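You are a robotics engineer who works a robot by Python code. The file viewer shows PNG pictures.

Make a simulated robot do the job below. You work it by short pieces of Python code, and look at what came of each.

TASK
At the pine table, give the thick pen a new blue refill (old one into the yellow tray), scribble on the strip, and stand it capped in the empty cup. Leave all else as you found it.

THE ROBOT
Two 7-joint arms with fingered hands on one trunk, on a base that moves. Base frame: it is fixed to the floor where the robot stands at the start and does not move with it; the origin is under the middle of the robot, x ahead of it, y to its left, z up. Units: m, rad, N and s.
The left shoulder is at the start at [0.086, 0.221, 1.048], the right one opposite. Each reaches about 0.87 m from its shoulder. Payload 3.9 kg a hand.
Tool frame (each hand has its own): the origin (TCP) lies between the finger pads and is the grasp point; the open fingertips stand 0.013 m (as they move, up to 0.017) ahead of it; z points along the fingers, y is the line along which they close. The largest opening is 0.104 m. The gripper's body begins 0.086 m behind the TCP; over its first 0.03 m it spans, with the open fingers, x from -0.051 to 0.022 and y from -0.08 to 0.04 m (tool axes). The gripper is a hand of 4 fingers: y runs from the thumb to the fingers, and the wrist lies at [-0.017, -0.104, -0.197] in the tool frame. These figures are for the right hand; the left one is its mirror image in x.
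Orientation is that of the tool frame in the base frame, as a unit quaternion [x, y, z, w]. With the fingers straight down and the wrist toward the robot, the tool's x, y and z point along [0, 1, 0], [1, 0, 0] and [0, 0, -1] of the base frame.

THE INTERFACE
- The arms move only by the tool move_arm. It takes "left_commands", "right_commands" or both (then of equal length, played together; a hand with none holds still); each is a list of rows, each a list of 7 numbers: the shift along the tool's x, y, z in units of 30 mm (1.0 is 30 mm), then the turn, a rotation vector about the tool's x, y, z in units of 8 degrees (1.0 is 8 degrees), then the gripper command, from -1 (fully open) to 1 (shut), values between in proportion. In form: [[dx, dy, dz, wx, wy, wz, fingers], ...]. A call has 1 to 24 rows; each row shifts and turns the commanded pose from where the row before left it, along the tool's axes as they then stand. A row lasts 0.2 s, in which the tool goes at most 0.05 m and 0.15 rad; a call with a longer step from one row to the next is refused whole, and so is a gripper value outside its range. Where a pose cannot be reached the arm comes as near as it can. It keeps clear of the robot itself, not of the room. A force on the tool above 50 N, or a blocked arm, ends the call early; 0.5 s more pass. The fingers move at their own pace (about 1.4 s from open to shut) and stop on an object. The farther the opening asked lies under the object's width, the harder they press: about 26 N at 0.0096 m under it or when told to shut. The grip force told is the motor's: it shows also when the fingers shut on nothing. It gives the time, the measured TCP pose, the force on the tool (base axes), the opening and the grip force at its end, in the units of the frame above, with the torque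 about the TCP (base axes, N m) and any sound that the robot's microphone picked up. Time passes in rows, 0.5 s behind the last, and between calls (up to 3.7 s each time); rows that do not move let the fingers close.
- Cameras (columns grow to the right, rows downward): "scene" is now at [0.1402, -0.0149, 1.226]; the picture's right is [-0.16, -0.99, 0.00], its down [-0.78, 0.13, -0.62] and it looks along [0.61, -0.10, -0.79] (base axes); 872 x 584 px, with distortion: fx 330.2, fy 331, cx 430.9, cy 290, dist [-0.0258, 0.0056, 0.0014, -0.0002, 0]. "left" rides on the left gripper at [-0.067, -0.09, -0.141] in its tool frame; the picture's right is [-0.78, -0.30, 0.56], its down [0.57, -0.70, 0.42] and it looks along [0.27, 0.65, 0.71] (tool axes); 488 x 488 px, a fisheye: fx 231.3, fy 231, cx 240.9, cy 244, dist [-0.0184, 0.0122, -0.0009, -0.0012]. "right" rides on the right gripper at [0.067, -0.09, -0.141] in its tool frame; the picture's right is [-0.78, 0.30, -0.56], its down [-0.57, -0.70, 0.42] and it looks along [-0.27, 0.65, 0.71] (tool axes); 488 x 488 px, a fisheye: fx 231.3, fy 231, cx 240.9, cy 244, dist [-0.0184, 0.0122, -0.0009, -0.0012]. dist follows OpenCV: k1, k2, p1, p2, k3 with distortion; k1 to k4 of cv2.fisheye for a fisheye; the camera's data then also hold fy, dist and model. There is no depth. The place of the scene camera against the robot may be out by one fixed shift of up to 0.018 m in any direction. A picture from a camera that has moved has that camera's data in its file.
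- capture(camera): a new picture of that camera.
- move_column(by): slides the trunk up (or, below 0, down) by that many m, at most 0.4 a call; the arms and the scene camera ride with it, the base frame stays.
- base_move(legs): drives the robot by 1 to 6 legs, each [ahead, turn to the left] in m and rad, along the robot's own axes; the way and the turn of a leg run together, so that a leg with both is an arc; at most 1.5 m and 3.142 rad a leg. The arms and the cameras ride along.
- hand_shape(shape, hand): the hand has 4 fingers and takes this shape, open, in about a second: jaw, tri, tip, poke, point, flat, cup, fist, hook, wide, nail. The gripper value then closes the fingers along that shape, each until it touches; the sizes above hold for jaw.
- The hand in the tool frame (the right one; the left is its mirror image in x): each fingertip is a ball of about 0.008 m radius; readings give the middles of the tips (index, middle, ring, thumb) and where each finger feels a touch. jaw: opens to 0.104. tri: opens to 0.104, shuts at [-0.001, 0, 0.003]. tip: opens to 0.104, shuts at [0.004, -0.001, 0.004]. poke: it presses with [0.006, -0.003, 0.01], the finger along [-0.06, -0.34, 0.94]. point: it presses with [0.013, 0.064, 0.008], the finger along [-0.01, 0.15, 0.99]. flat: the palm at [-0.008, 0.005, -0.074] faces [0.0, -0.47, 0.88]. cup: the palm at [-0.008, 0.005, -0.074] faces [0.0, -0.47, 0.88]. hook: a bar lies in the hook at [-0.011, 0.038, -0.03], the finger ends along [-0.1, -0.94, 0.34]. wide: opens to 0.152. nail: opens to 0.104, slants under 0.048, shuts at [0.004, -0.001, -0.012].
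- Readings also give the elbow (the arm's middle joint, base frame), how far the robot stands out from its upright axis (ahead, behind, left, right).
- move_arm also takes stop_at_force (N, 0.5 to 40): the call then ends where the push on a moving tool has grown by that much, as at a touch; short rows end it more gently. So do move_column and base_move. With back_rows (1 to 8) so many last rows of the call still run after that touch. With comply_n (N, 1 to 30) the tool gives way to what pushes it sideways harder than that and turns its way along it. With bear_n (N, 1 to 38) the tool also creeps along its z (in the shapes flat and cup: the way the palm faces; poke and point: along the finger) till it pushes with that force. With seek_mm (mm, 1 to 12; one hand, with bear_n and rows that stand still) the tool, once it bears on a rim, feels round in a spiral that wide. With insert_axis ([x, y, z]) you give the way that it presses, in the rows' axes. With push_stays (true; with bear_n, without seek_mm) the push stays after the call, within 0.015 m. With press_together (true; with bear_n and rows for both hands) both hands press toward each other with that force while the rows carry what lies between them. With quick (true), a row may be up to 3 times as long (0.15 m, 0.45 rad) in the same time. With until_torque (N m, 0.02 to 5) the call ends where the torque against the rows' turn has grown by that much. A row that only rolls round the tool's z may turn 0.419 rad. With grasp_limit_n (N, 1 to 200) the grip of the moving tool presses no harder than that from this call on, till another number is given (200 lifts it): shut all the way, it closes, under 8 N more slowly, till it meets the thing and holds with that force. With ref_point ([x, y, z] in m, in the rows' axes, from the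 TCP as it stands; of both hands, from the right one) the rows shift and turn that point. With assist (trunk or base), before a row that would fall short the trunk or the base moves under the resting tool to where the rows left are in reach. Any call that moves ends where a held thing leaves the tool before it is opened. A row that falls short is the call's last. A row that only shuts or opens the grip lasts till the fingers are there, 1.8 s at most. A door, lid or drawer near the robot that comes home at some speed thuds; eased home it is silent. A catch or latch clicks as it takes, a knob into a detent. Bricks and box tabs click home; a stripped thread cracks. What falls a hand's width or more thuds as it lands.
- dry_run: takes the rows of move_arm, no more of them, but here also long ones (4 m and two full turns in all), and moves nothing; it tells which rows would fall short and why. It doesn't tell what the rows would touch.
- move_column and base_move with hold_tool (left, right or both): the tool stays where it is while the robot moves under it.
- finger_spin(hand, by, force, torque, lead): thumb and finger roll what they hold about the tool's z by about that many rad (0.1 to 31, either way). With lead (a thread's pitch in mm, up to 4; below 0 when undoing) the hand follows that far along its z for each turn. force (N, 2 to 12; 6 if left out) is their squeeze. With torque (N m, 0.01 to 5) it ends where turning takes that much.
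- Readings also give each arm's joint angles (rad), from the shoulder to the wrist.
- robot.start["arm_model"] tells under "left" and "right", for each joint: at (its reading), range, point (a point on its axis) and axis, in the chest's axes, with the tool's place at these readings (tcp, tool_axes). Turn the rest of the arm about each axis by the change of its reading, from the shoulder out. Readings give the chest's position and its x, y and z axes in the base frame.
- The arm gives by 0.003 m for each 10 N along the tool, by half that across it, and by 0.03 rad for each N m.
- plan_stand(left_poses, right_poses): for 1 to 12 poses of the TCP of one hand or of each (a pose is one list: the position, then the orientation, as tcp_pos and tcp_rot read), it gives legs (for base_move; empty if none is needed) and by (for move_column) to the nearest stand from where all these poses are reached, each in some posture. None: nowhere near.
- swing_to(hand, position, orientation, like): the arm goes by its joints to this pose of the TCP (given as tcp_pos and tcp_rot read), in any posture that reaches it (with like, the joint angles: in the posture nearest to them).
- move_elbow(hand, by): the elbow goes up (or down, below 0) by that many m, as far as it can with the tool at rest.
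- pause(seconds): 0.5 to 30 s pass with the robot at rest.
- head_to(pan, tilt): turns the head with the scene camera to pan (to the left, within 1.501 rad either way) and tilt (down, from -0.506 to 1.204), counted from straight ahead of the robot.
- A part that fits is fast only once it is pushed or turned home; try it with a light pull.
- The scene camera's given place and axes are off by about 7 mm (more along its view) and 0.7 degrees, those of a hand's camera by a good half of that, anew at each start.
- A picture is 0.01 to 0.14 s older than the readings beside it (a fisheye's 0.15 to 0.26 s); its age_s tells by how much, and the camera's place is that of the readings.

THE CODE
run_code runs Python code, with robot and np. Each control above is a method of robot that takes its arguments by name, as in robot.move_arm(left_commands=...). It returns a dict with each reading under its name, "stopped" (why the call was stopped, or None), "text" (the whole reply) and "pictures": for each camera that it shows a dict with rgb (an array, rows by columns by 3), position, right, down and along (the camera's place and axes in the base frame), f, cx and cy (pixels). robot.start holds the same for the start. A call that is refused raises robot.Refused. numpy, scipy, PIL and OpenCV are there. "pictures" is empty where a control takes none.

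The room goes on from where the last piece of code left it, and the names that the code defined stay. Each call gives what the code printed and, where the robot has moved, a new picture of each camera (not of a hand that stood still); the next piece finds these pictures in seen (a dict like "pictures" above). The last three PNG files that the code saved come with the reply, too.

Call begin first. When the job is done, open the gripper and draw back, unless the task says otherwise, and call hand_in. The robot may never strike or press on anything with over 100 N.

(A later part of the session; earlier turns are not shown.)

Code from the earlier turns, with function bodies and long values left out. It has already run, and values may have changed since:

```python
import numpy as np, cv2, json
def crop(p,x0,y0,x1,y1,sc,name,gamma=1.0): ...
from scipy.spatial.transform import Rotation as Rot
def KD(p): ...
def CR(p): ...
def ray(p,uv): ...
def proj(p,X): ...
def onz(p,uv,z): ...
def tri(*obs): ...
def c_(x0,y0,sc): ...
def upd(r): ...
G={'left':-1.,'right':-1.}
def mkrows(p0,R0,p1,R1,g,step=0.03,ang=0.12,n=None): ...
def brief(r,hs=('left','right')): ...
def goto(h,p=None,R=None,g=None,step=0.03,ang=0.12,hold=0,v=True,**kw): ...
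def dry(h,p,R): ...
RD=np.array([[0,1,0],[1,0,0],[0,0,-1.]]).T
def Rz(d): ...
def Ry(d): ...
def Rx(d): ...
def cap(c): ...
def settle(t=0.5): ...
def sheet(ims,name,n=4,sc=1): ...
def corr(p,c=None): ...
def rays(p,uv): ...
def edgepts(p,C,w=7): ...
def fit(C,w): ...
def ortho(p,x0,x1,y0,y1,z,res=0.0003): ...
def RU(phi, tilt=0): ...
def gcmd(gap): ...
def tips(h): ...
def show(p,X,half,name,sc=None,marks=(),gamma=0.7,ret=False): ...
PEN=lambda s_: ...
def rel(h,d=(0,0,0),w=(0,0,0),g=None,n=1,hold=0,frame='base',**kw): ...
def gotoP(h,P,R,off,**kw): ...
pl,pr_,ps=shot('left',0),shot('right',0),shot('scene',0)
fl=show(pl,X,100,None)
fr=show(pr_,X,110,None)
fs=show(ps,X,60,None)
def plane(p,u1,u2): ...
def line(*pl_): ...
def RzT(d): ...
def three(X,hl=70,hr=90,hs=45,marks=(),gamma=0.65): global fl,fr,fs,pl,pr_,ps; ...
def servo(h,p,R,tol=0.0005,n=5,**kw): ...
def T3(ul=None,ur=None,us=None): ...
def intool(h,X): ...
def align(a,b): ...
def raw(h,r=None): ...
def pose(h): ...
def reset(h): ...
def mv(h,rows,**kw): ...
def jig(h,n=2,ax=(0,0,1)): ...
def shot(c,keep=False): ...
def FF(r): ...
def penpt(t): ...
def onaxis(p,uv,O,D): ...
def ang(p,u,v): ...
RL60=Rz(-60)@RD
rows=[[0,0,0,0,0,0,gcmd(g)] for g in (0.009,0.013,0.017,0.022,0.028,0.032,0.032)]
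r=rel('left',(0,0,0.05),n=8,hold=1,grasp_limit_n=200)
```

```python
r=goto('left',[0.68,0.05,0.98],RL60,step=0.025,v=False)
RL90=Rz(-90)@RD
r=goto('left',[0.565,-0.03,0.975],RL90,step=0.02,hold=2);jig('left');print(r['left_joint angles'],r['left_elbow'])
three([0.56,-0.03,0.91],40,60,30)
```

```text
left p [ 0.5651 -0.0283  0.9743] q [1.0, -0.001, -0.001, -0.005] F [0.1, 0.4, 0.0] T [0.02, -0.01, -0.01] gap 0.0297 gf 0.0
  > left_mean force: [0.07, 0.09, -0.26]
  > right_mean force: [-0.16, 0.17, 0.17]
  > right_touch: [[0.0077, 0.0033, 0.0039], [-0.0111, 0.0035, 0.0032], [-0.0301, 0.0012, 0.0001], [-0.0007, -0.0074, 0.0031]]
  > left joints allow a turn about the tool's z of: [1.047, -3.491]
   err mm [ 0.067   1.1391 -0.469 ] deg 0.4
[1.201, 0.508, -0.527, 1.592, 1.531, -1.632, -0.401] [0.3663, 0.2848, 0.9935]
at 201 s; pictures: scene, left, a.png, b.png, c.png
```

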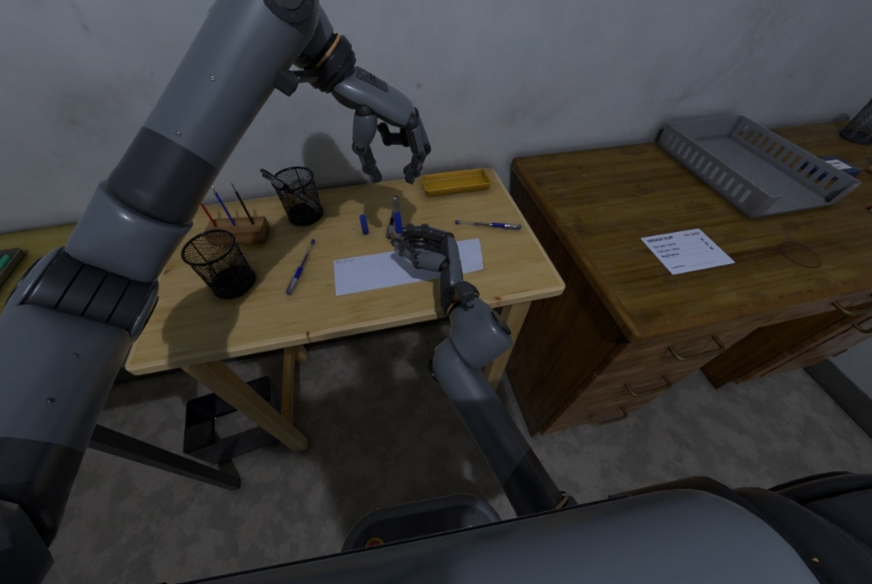

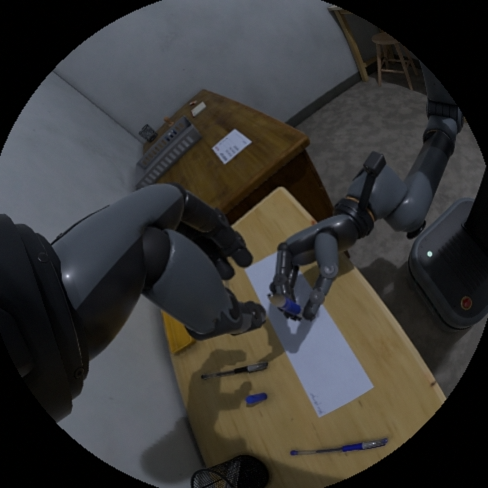

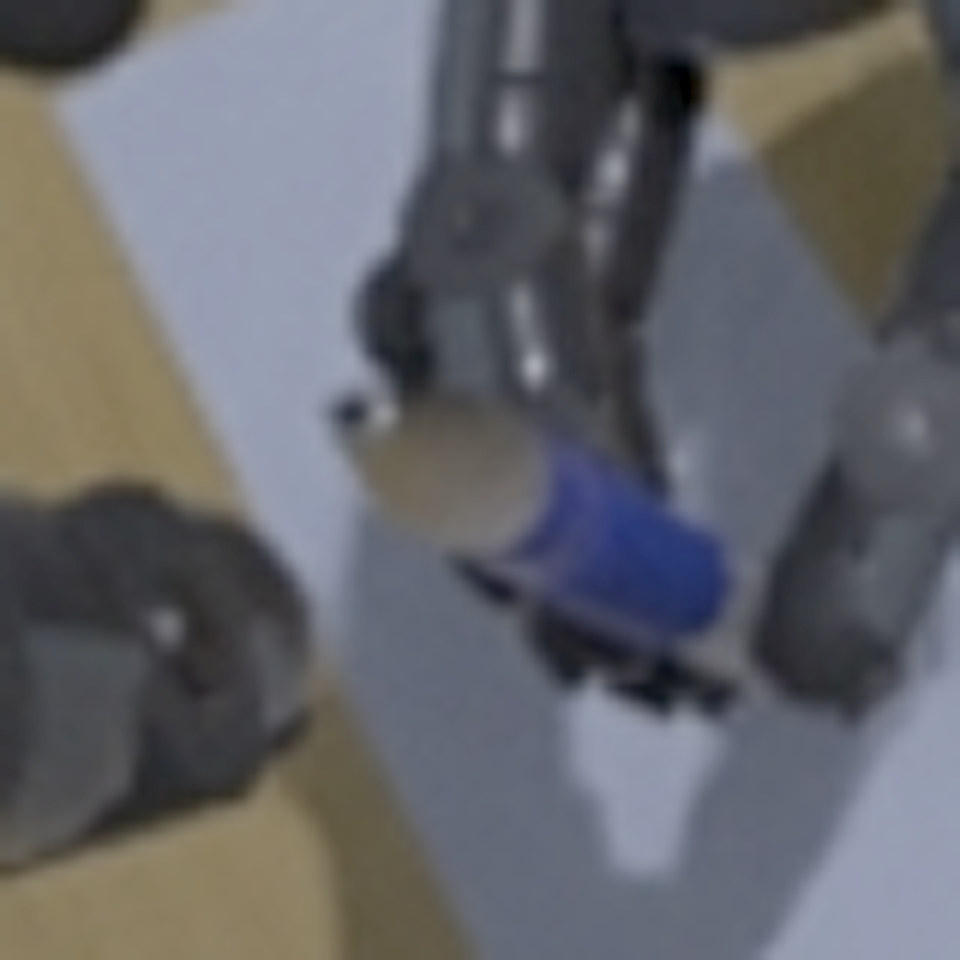

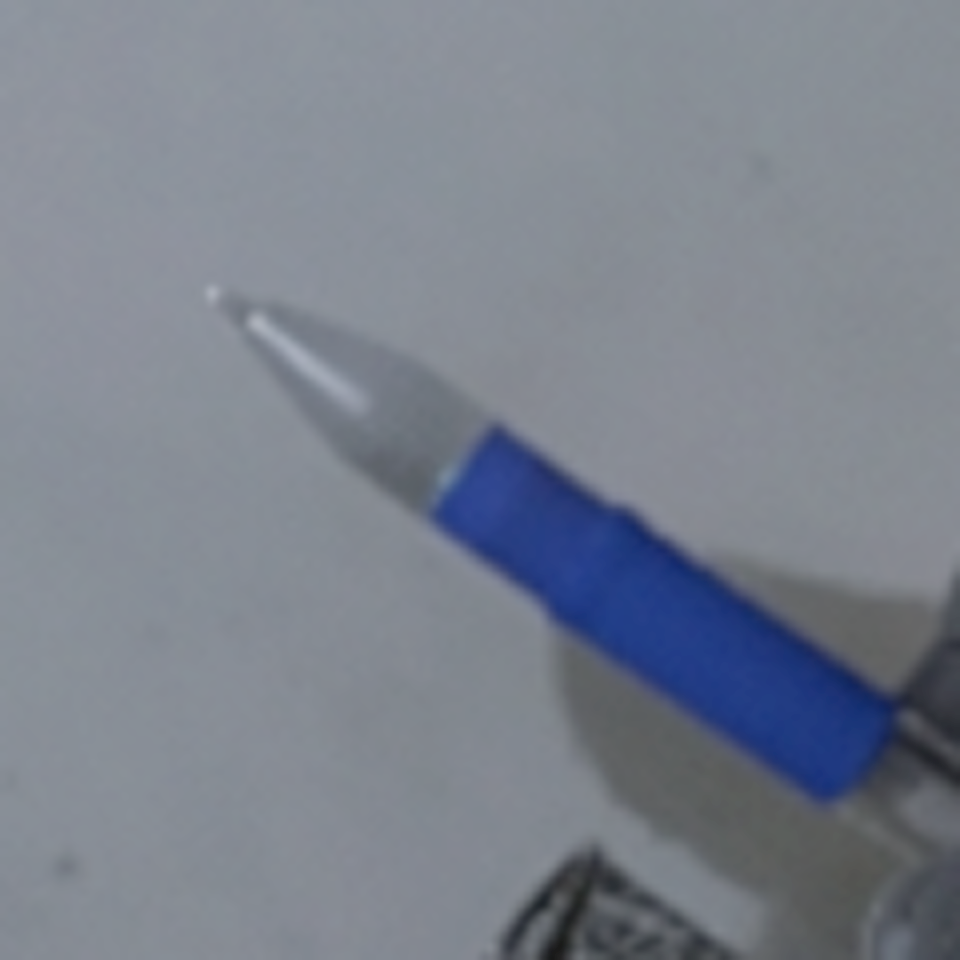

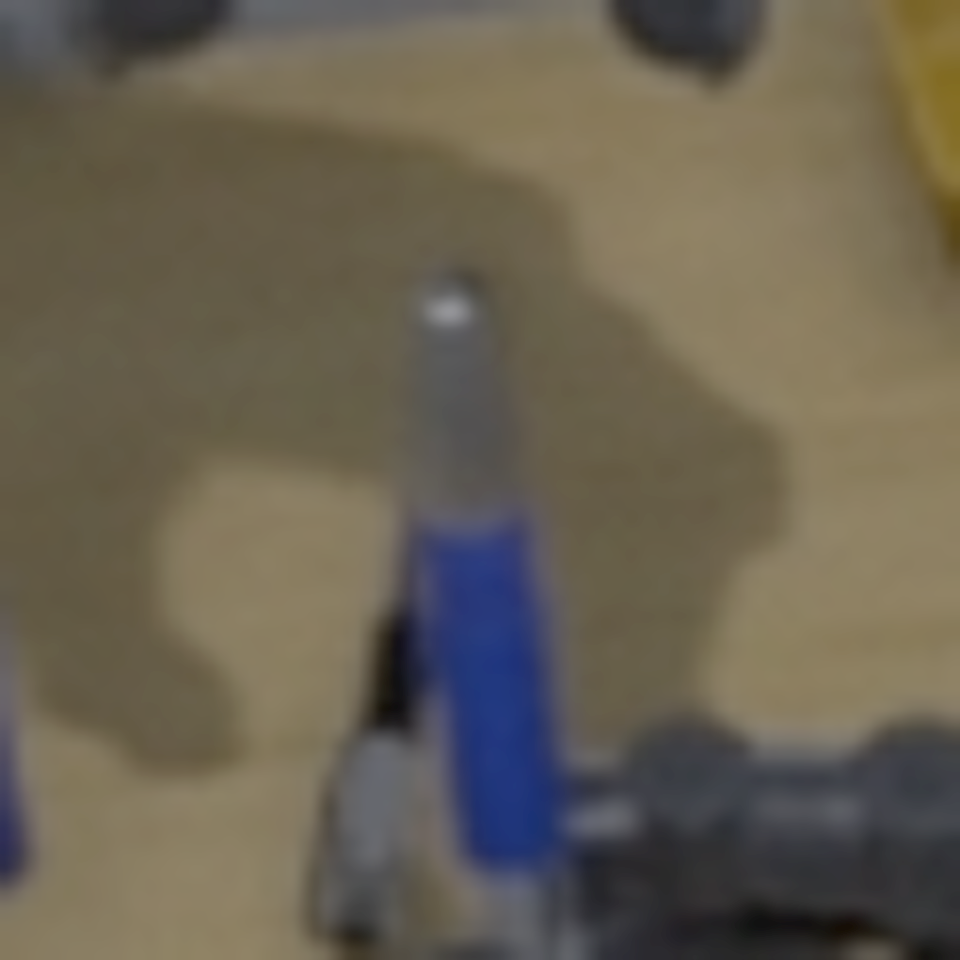

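```python
ct=T3((357,420),(248,318));cb=T3((492,495),(464,470));ge=T3((672,582),(860,757));print(ct,cb,ge)
X=cb[0];l=line(plane(pl,fl(357,420),fl(672,582)),plane(pr_,fr(248,318),fr(860,757)));print(l)
print(pose('right'),pose('left'))
def spinrows(h,deg,off,g,dz=0,per=6.):
    n=max(1,int(np.ceil(abs(deg)/per)));a_=np.radians(deg)/n;Rr_=Rot.from_rotvec([0,0,a_]).as_matrix();off=np.array(off,float)
    d=off-Rr_@off+np.array([0,0,dz/n])
    return [[*map(float,d/0.03),0.,0.,float(a_/np.radians(8)),g] for _ in range(n)]
p,R=pose('left')
rows=mkrows(p,R,np.array([0.56,-0.03,0.922]),Rz(-110)@RD,G['left'],n=3)+spinrows('left',-160,[0,0,0],G['left'],per=10)
print(robot.dry_run(left_commands=rows)['text'])
```

```text
(array([ 0.5589, -0.0286,  0.9366]), array([0.7, 0.7])) (array([ 0.5594, -0.0293,  0.9114]), array([1.1, 1.1])) (array([ 0.5596, -0.0306,  0.866 ]), array([0.2, 0.2]))
(array([ 0.5595, -0.0297,  0.9115]), array([-0.0061,  0.024 ,  0.9997]))
(array([ 0.5604, -0.0323,  0.8488]), array([[-0.0866,  0.8148,  0.5733],
       [ 0.0012, -0.5754,  0.8179],
       [ 0.9962,  0.0715,  0.0488]])) (array([ 0.5645, -0.0291,  0.974 ]), array([[ 1.    , -0.0014, -0.0018],
       [-0.0013, -1.    ,  0.0077],
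       [-0.0018, -0.0077, -1.    ]]))
every row is in reach
left fingertips at the last pose, as now bent (base frame): [[0.581, -0.018, 0.918], [0.566, -0.006, 0.918], [0.532, -0.016, 0.976], [0.544, -0.049, 0.919]]
at 201 s; pictures: scene
```

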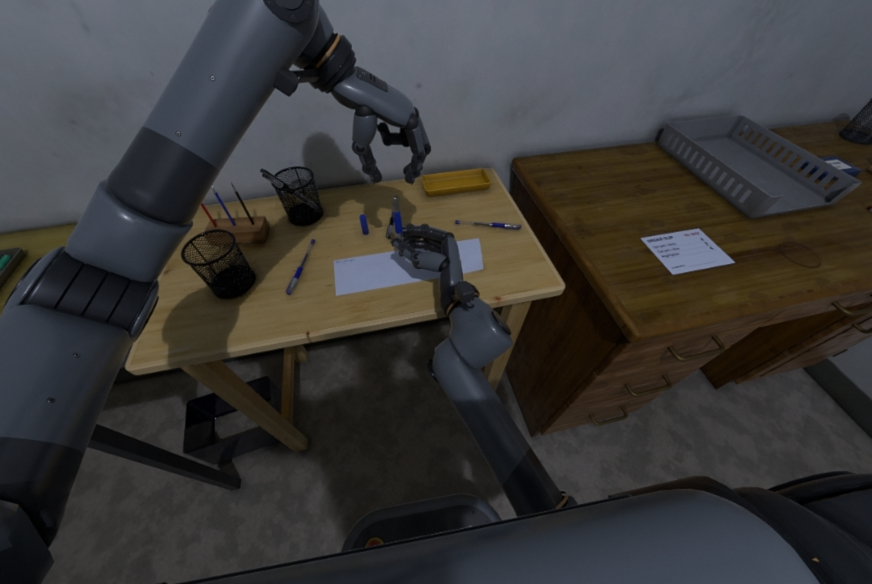

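```python
offC=np.array([0.0018,0.0018,0.0])
AX=np.array([0.5593,-0.0293])
r=gotoP('left',[*AX,0.96],Rz(-100)@RD,offC,step=0.01,hold=1,g=gcmd(0.024),v=False)
r=gotoP('left',[*AX,0.9216],Rz(-100)@RD,offC,step=0.006,hold=2,stop_at_force=3)
r=rel('left',g=gcmd(0.012),hold=1)
r=rel('left',g=1,hold=7,grasp_limit_n=6);r=settle();brief(r);print(r['left_fingertips'])
three([0.56,-0.03,0.91],40,60,30)
```

```text
left p [ 0.5566 -0.0273  0.9214] q [0.996, -0.087, 0.001, 0.0] F [0.0, 0.2, 0.2] T [-0.01, 0.01, 0.0] gap 0.0236 gf 0.0
  > left_mean force: [-0.15, -0.5, 0.02]
  > right_mean force: [-0.22, -0.16, -0.14]
  > right_touch: [[0.0086, 0.0039, 0.0038], [-0.0113, 0.0027, 0.0027], [-0.0303, 0.0009, 0.0002], [-0.0007, -0.0065, 0.0027]]
  > left joints allow a turn about the tool's z of: [1.222, -3.84]
   err mm [-0.317  -0.0218 -0.0511] deg 0.03
left p [ 0.5567 -0.0273  0.9214] q [0.996, -0.087, 0.001, 0.001] F [1.0, -0.2, -0.2] T [0.0, -0.01, 0.0] gap 0.001 gf 6.0
right p [ 0.5603 -0.0323  0.8489] q [0.6, 0.34, 0.654, -0.311] F [0.0, 1.0, 0.5] T [0.02, -0.01, -0.03] gap 0.003 gf 20.1
  > left_mean force: [-0.3, 0.01, 0.25]
  > left_touch: [[-0.0022, 0.0048, 0.0029], [0.0075, 0.0054, 0.0047], -, [0.0022, -0.0043, 0.0029]]
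  > right_mean force: [-0.22, 0.34, -0.18]
  > right_touch: [[0.0087, 0.0041, 0.0034], [-0.0112, 0.0031, 0.0027], [-0.0303, 0.003, 0.0002], [-0.0012, -0.0069, 0.0033]]
[[-0.0065, 0.0076, 0.0029], [0.0111, 0.0097, 0.0039], [0.0292, -0.0045, -0.0643], [0.0001, -0.0098, 0.0025]]
at 209 s; pictures: scene, left, a.png, b.png, c.png
```

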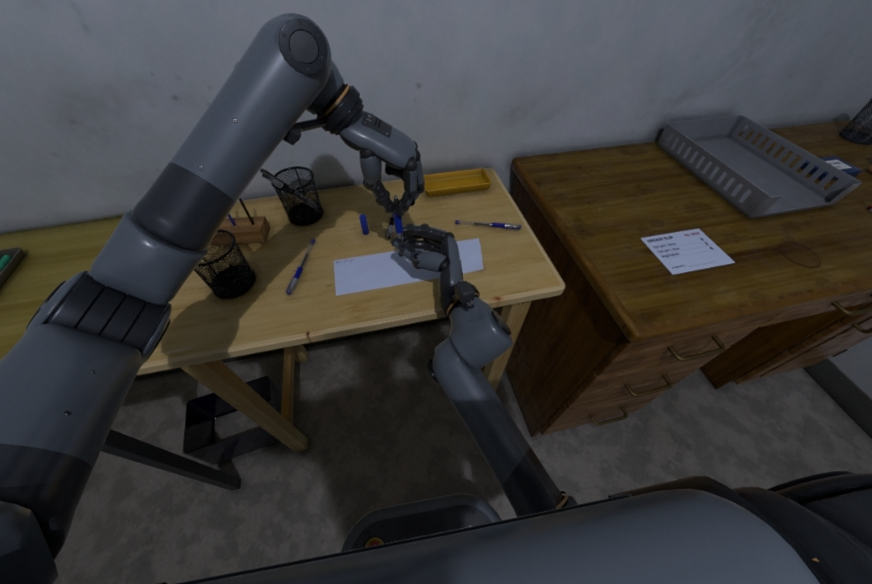

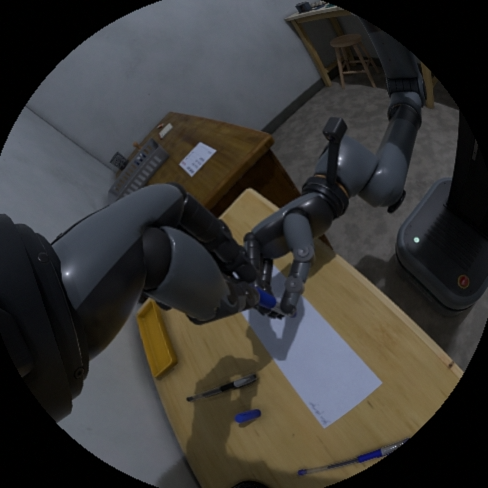

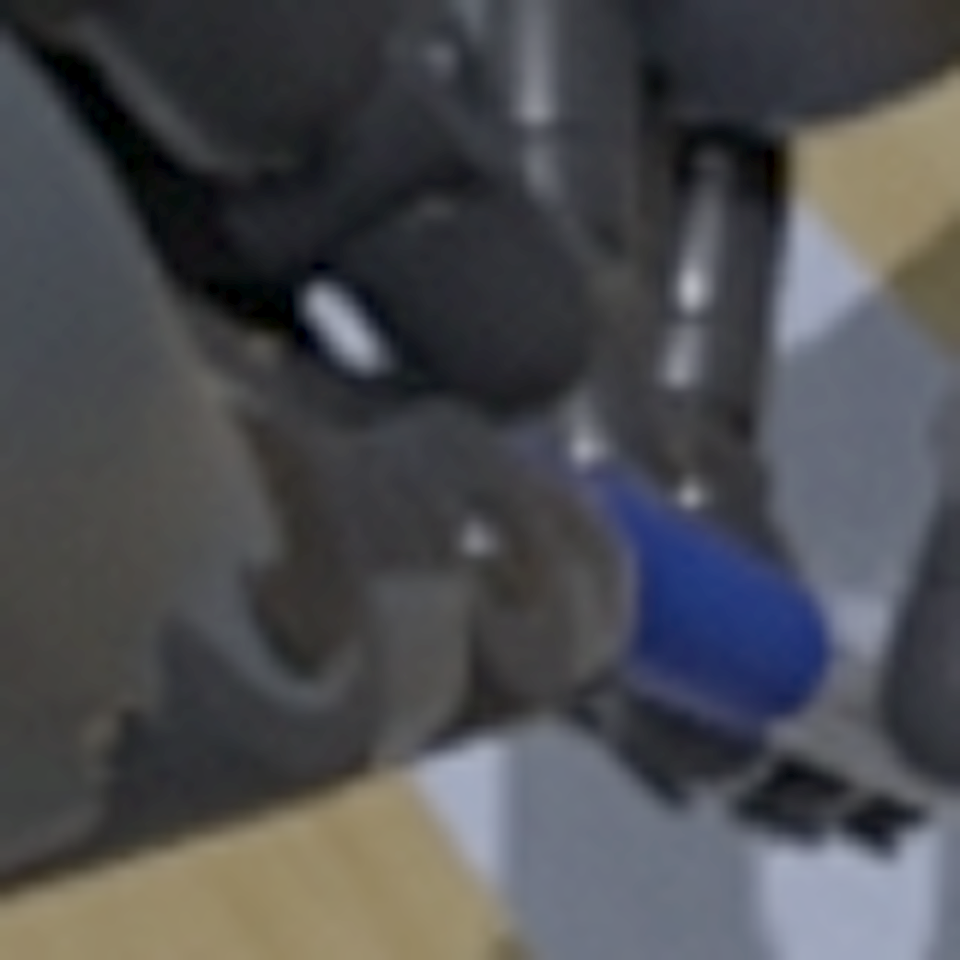

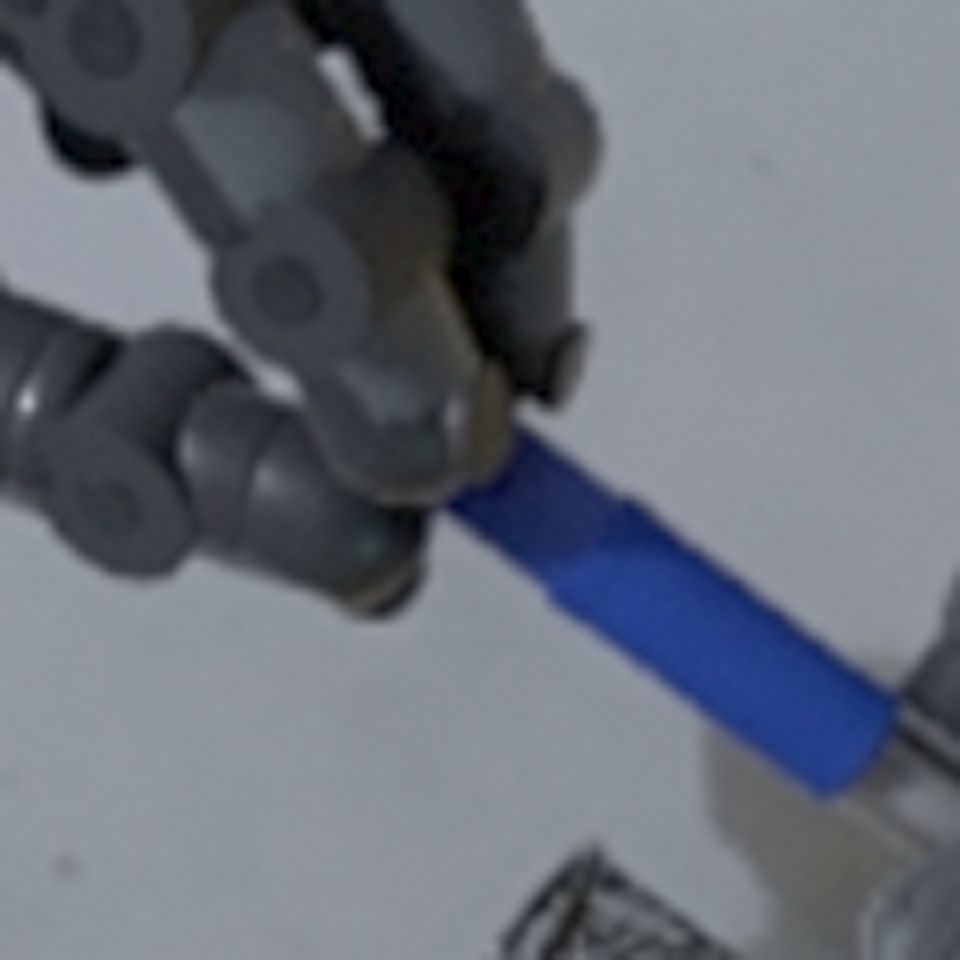

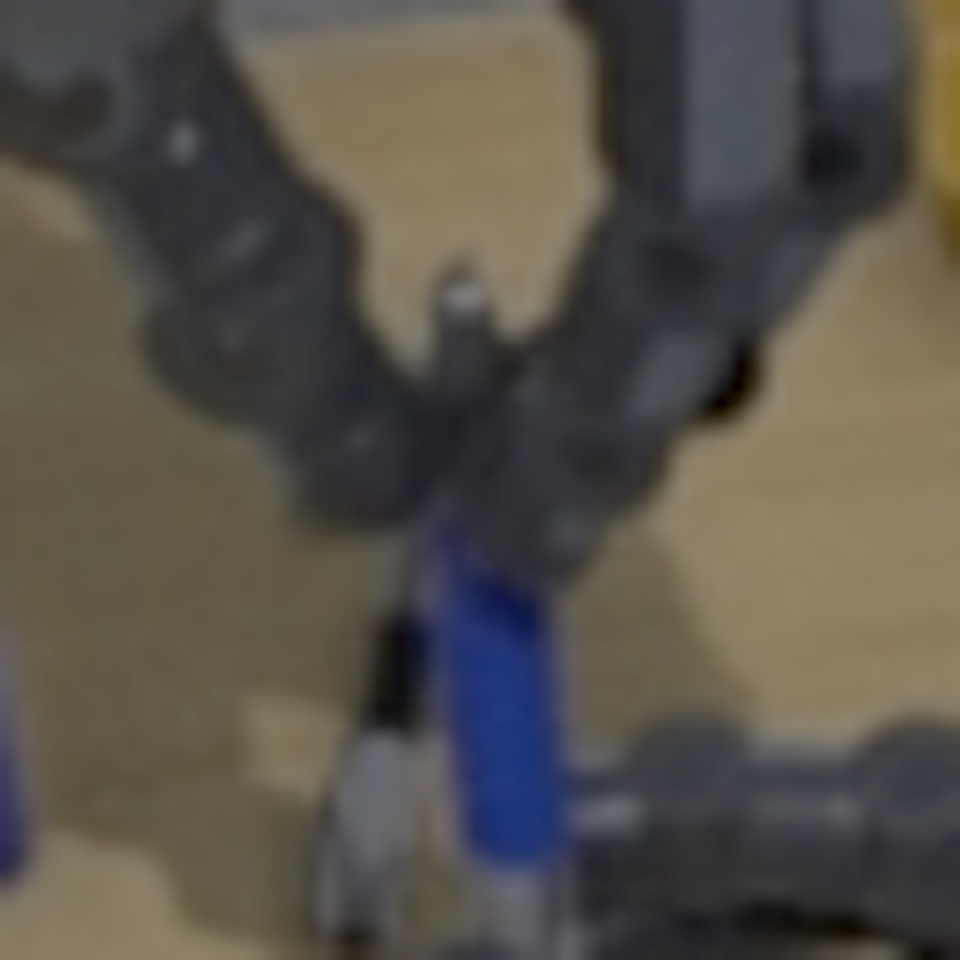

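```python
offC=np.array([0.003,0.0015,0.0])
r=rel('left',hold=3,grasp_limit_n=11)
def st(r): print('FL',r.get('left_mean force'),'TL',r['left_torque'],'TR',r['right_torque'],'gaps',r['left_finger_gap'],r['right_finger_gap'],'gf',r['left_grip_force'],r['right_grip_force'],[l for l in r['text'].split('\n') if 'stopped' in l or 'heard' in l],'\n    LT',r.get('left_touch'),'\n    RT',r.get('right_touch'))
Z=lambda h,n=2:[[0,0,0,0,0,0,G[h]]]*n
for i in range(5):
    r=mv('left',spinrows('left',-10,offC,1,per=3.4)+Z('left'));st(r)
    if r['stopped']: break
three([0.56,-0.03,0.91],40,60,30)
```

```text
FL [0.02, 0.37, 0.2] TL [-0.04, -0.04, 0.01] TR [0.03, 0.01, 0.03] gaps 0.0007 0.0033 gf 10.8 20.1 [] 
    LT [[-0.0029, 0.0056, 0.0026], [0.0075, 0.0072, 0.0055], None, [0.0021, -0.0025, 0.0033]] 
    RT [[0.0081, 0.0037, 0.004], [-0.011, 0.0036, 0.0039], [-0.0304, 0.001, 0.0001], [-0.0005, -0.0072, 0.0029]]
FL [0.06, 0.45, -0.1] TL [-0.02, -0.01, -0.04] TR [0.04, -0.02, 0.03] gaps 0.0006 0.0033 gf 10.7 20.3 [] 
    LT [[-0.0016, 0.0062, 0.0018], [0.0068, 0.0078, 0.0054], None, [0.0019, -0.0017, 0.0025]] 
    RT [[0.0082, 0.0043, 0.0037], [-0.0111, 0.0034, 0.0029], [-0.0302, 0.0021, 0.0], [-0.0003, -0.007, 0.0024]]
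FL [0.81, -0.02, 0.0] TL [-0.01, 0.0, -0.09] TR [0.0, -0.01, 0.01] gaps 0.0007 0.0033 gf 10.8 20.0 [] 
    LT [[-0.0018, 0.0058, 0.0022], [0.0082, 0.0066, 0.0045], None, [0.0005, -0.002, 0.0029]] 
    RT [[0.0082, 0.0048, 0.0041], [-0.0111, 0.0031, 0.0028], [-0.0301, 0.0018, 0.0003], [-0.0015, -0.0075, 0.0037]]
FL [0.55, 0.03, -0.33] TL [-0.04, -0.01, -0.02] TR [-0.01, 0.0, 0.03] gaps 0.002 0.0037 gf 10.6 20.1 [] 
    LT [[-0.0009, 0.0045, 0.0029], [0.0089, 0.0066, 0.0037], None, [0.0012, -0.0022, 0.0014]] 
    RT [[0.0078, 0.0056, 0.0041], [-0.0111, 0.0027, 0.0034], [-0.0304, 0.0022, -0.0003], [-0.0011, -0.0071, 0.0035]]
FL [0.62, 0.32, 0.47] TL [-0.04, 0.01, -0.06] TR [0.0, 0.02, 0.07] gaps 0.0003 0.0037 gf 11.0 20.5 [] 
    LT [[-0.0002, 0.0016, 0.0007], [0.0093, 0.0069, 0.005], None, [0.0018, -0.0023, 0.0027]] 
    RT [[0.0079, 0.0052, 0.0033], [-0.0118, 0.003, 0.0023], [-0.03, 0.0025, -0.0006], [-0.0008, -0.007, 0.0035]]
at 215 s; pictures: scene, left, a.png, b.png, c.png
```

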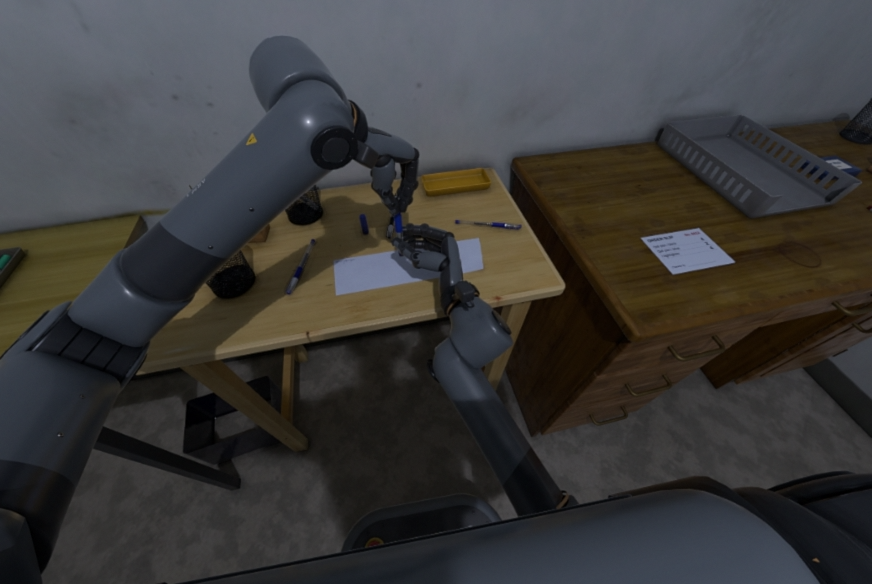

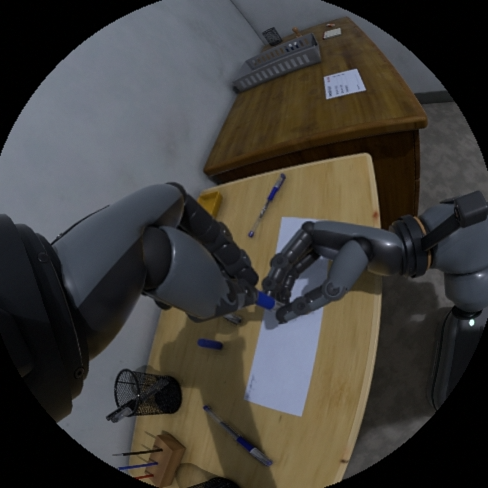

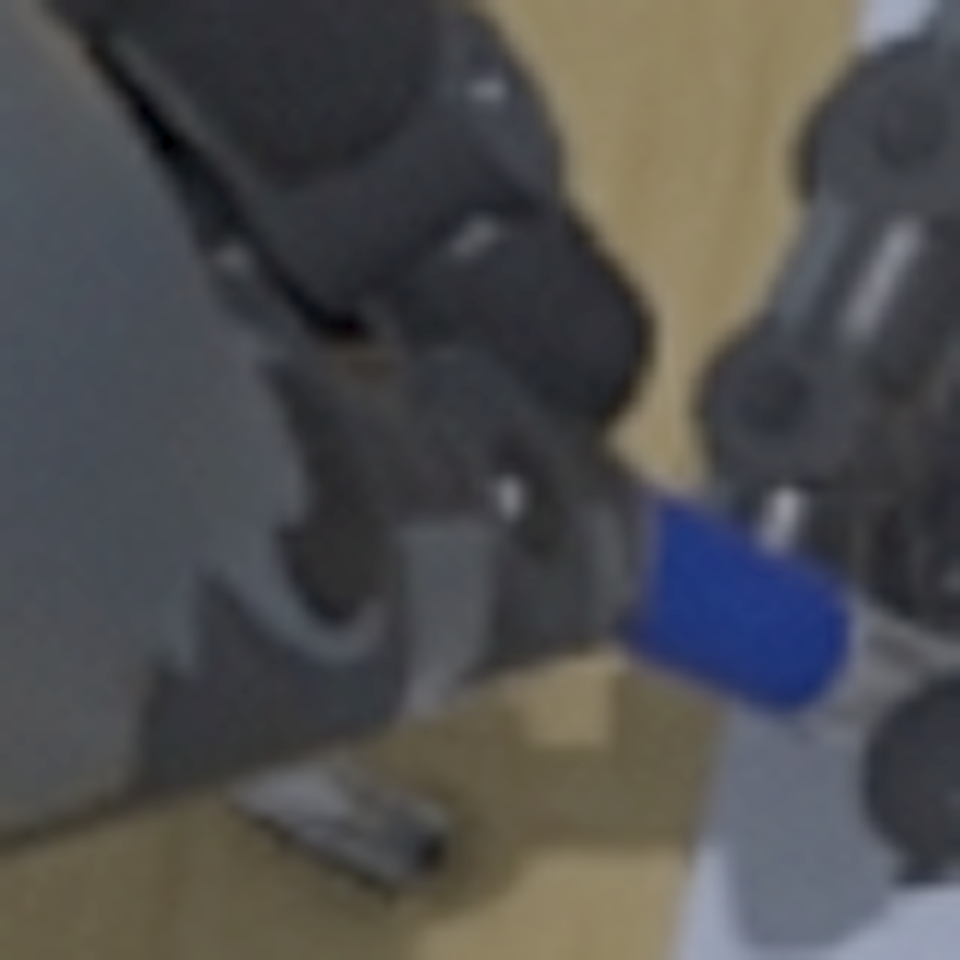

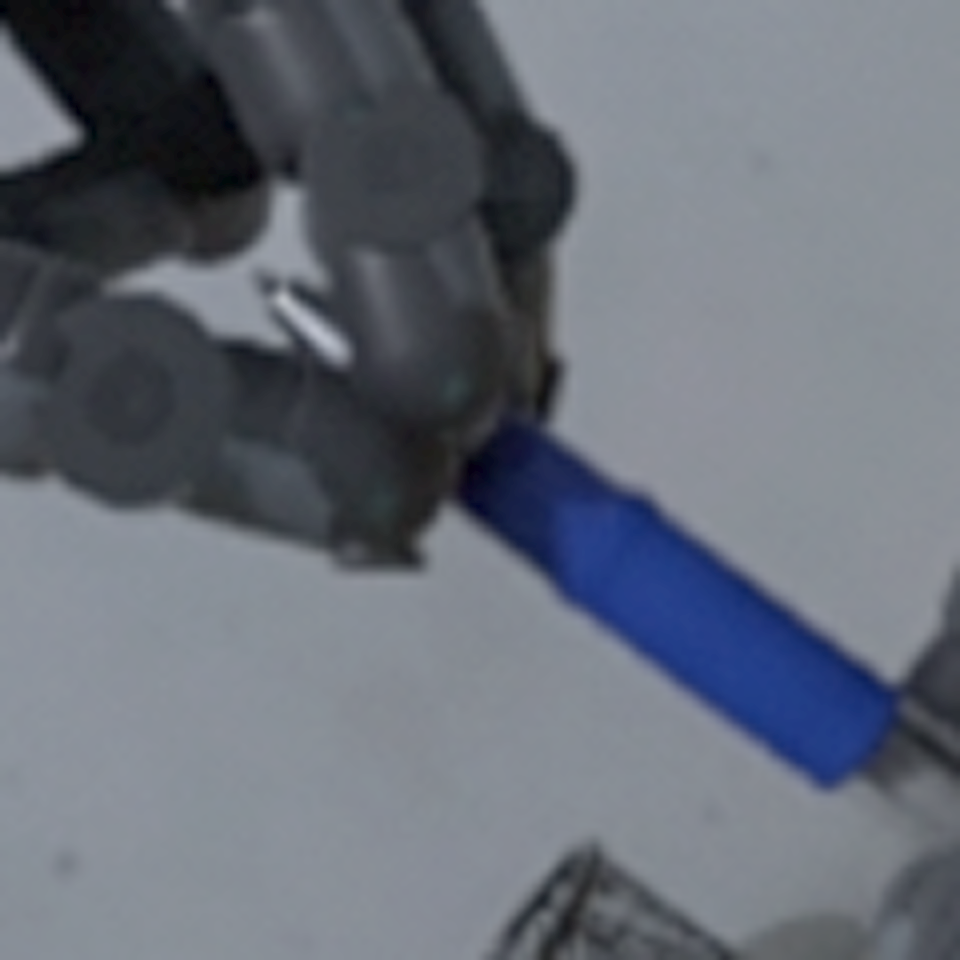

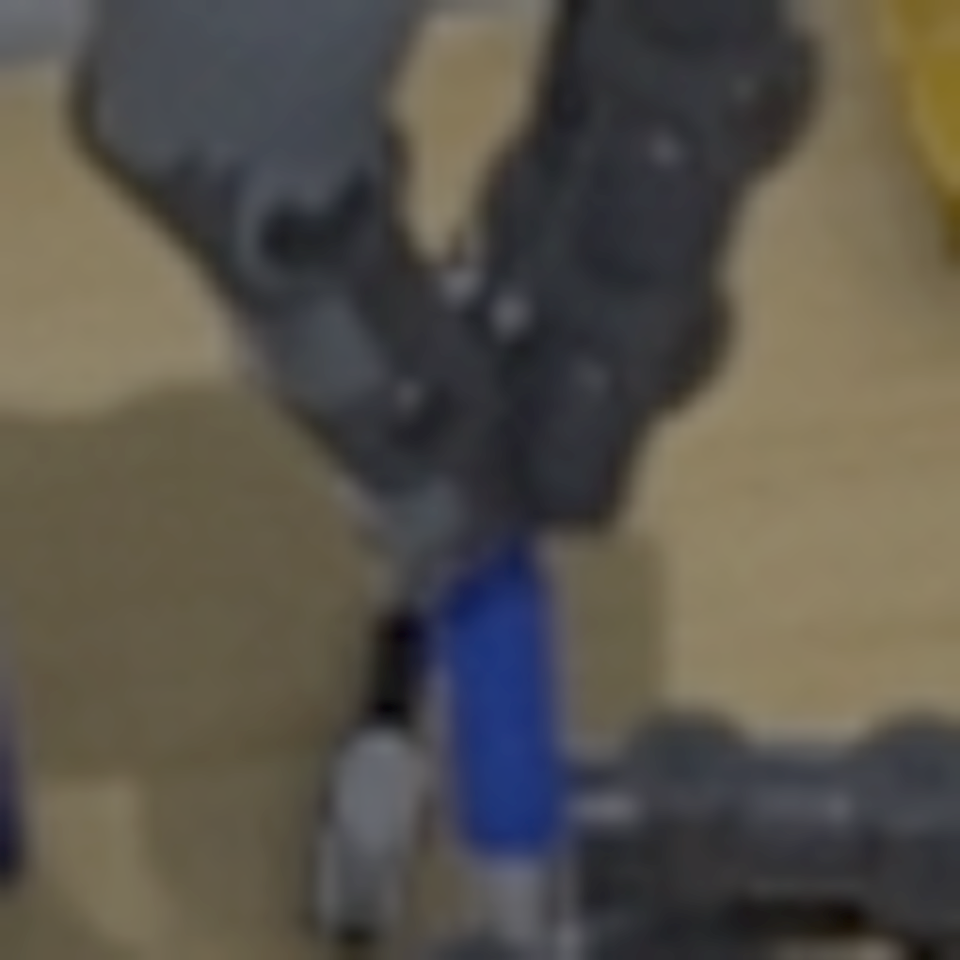

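```python
def avg(n=8):
    T=[];F=[];TR=[]
    for i in range(n):
        r=settle();T.append(r['left_torque']);TR.append(r['right_torque']);F.append(r['left_mean force'])
    print('TL',np.mean(T,0),'TR',np.mean(TR,0),'FL',np.mean(F,0));return r
r=avg();print(r['left_fingertips'],r['right_fingertips']);st(r)
```

```text
TL [-0.0162 -0.025  -0.0513] TR [-0.0075  0.0025  0.0387] FL [ 0.1638 -0.3037  0.1613]
[[-0.0078, 0.0041, 0.0026], [0.0106, 0.0125, 0.0045], [0.0292, -0.0045, -0.0643], [0.0002, -0.0069, 0.0011]] [[0.0077, 0.0089, 0.0049], [-0.0113, 0.0089, 0.0029], [-0.0302, 0.0064, -0.0005], [0.0009, -0.0123, 0.0034]]
FL [-0.25, 0.05, 0.29] TL [-0.02, -0.04, -0.08] TR [0.0, 0.01, 0.04] gaps 0.0 0.0038 gf 11.1 20.4 [] 
    LT [[0.0007, 0.0033, 0.0009], [0.0089, 0.0071, 0.0045], None, [0.0016, -0.0018, 0.0027]] 
    RT [[0.0078, 0.0058, 0.0042], [-0.0111, 0.0034, 0.0024], [-0.0287, 0.0024, -0.001], [-0.0011, -0.0071, 0.0026]]
at 219 s; pictures: scene
```

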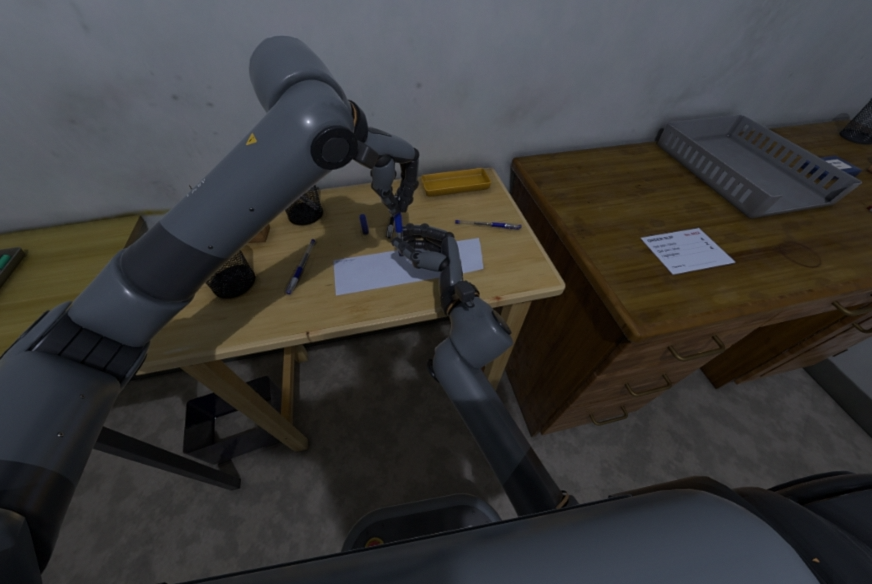

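```python
offC=np.array([0.0036,0.0027,0.0])
r=rel('left',hold=3,grasp_limit_n=16);st(r)
for i in range(4):
    r=mv('left',spinrows('left',-10,offC,1,per=3.4)+Z('left'));r=avg(4);print(r['left_fingertips']);st(r)
    if r['stopped']: break
three([0.56,-0.03,0.91],40,60,30)
```

```text
FL [-0.16, -0.13, -0.17] TL [-0.03, -0.02, -0.06] TR [-0.04, 0.02, 0.09] gaps 0.0014 0.0038 gf 15.8 19.9 [] 
    LT [[0.0006, 0.0031, 0.0008], [0.0099, 0.0071, 0.0034], None, [0.0026, -0.0015, 0.0024]] 
    RT [[0.0083, 0.0052, 0.004], [-0.0109, 0.0033, 0.0017], [-0.0288, 0.002, -0.001], [-0.001, -0.0068, 0.0045]]
TL [ 0.005  -0.0225 -0.055 ] TR [0.0075 0.0375 0.0425] FL [-0.1925 -0.25   -0.17  ]
[[-0.0067, 0.0032, 0.0033], [0.0115, 0.0112, 0.0049], [0.0292, -0.0045, -0.0643], [0.0002, -0.0069, 0.0011]]
FL [-0.26, -0.08, 0.04] TL [-0.02, -0.02, -0.04] TR [0.0, 0.05, 0.02] gaps 0.0009 0.0038 gf 16.0 19.9 [] 
    LT [[0.0002, 0.0032, 0.0017], [0.0094, 0.0075, 0.0042], None, [0.0024, -0.0019, 0.0022]] 
    RT [[0.0076, 0.0046, 0.0045], [-0.0114, 0.0022, 0.0017], [-0.0298, 0.0019, -0.0015], [-0.0009, -0.0072, 0.0032]]
TL [ 0.0075 -0.0125 -0.0075] TR [-0.0925  0.0175 -0.01  ] FL [ 0.3975 -0.8    -0.185 ]
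[[-0.0066, 0.0023, 0.0032], [0.0108, 0.0084, 0.0033], [0.0292, -0.0045, -0.0643], [0.0017, -0.0057, 0.0015]]
FL [0.24, -1.03, -0.18] TL [-0.01, 0.01, 0.01] TR [-0.12, 0.01, 0.01] gaps 0.0 0.0039 gf 7.3 20.0 [] 
    LT [None, [0.0097, 0.0033, 0.0046], None, [0.0061, -0.0063, 0.0058]] 
    RT [[0.0076, 0.0028, 0.0043], [-0.0109, 0.0027, 0.0029], [-0.0298, 0.0016, 0.0007], [-0.001, -0.0078, 0.0027]]
TL [ 0.005   0.0175 -0.0075] TR [-0.0775 -0.03   -0.0125] FL [ 0.1675 -0.895   0.035 ]
[[-0.0066, 0.0023, 0.0032], [0.0113, 0.0075, 0.0036], [0.0292, -0.0045, -0.0643], [0.0007, -0.0062, 0.0023]]
FL [0.29, -0.94, -0.13] TL [0.0, 0.04, -0.01] TR [-0.07, -0.02, 0.02] gaps 0.0 0.0028 gf 7.0 19.5 [] 
    LT [None, [0.0099, 0.0017, 0.0032], None, [0.0051, -0.0073, 0.007]] 
    RT [[0.0073, 0.0026, 0.0039], [-0.0105, 0.002, 0.0025], [-0.0293, 0.0024, -0.0005], [0.0, -0.0083, 0.0038]]
TL [-0.01    0.02   -0.0375] TR [-0.08   -0.07    0.0125] FL [ 0.6975 -1.065   0.1075]
[[-0.0066, 0.0023, 0.0032], [0.0113, 0.0075, 0.0036], [0.0292, -0.0045, -0.0643], [0.0007, -0.0067, 0.0021]]
FL [0.82, -1.18, -0.06] TL [-0.02, 0.07, -0.02] TR [-0.09, -0.07, -0.01] gaps 0.0 0.0028 gf 7.5 20.0 [] 
    LT [None, [0.0103, 0.0012, 0.0034], None, [0.0056, -0.0081, 0.0084]] 
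    RT [[0.0072, 0.0014, 0.0046], [-0.0103, 0.0028, 0.0032], [-0.0307, 0.0027, -0.0001], [-0.0006, -0.0078, 0.0033]]
at 233 s; pictures: scene, left, a.png, b.png, c.png
```

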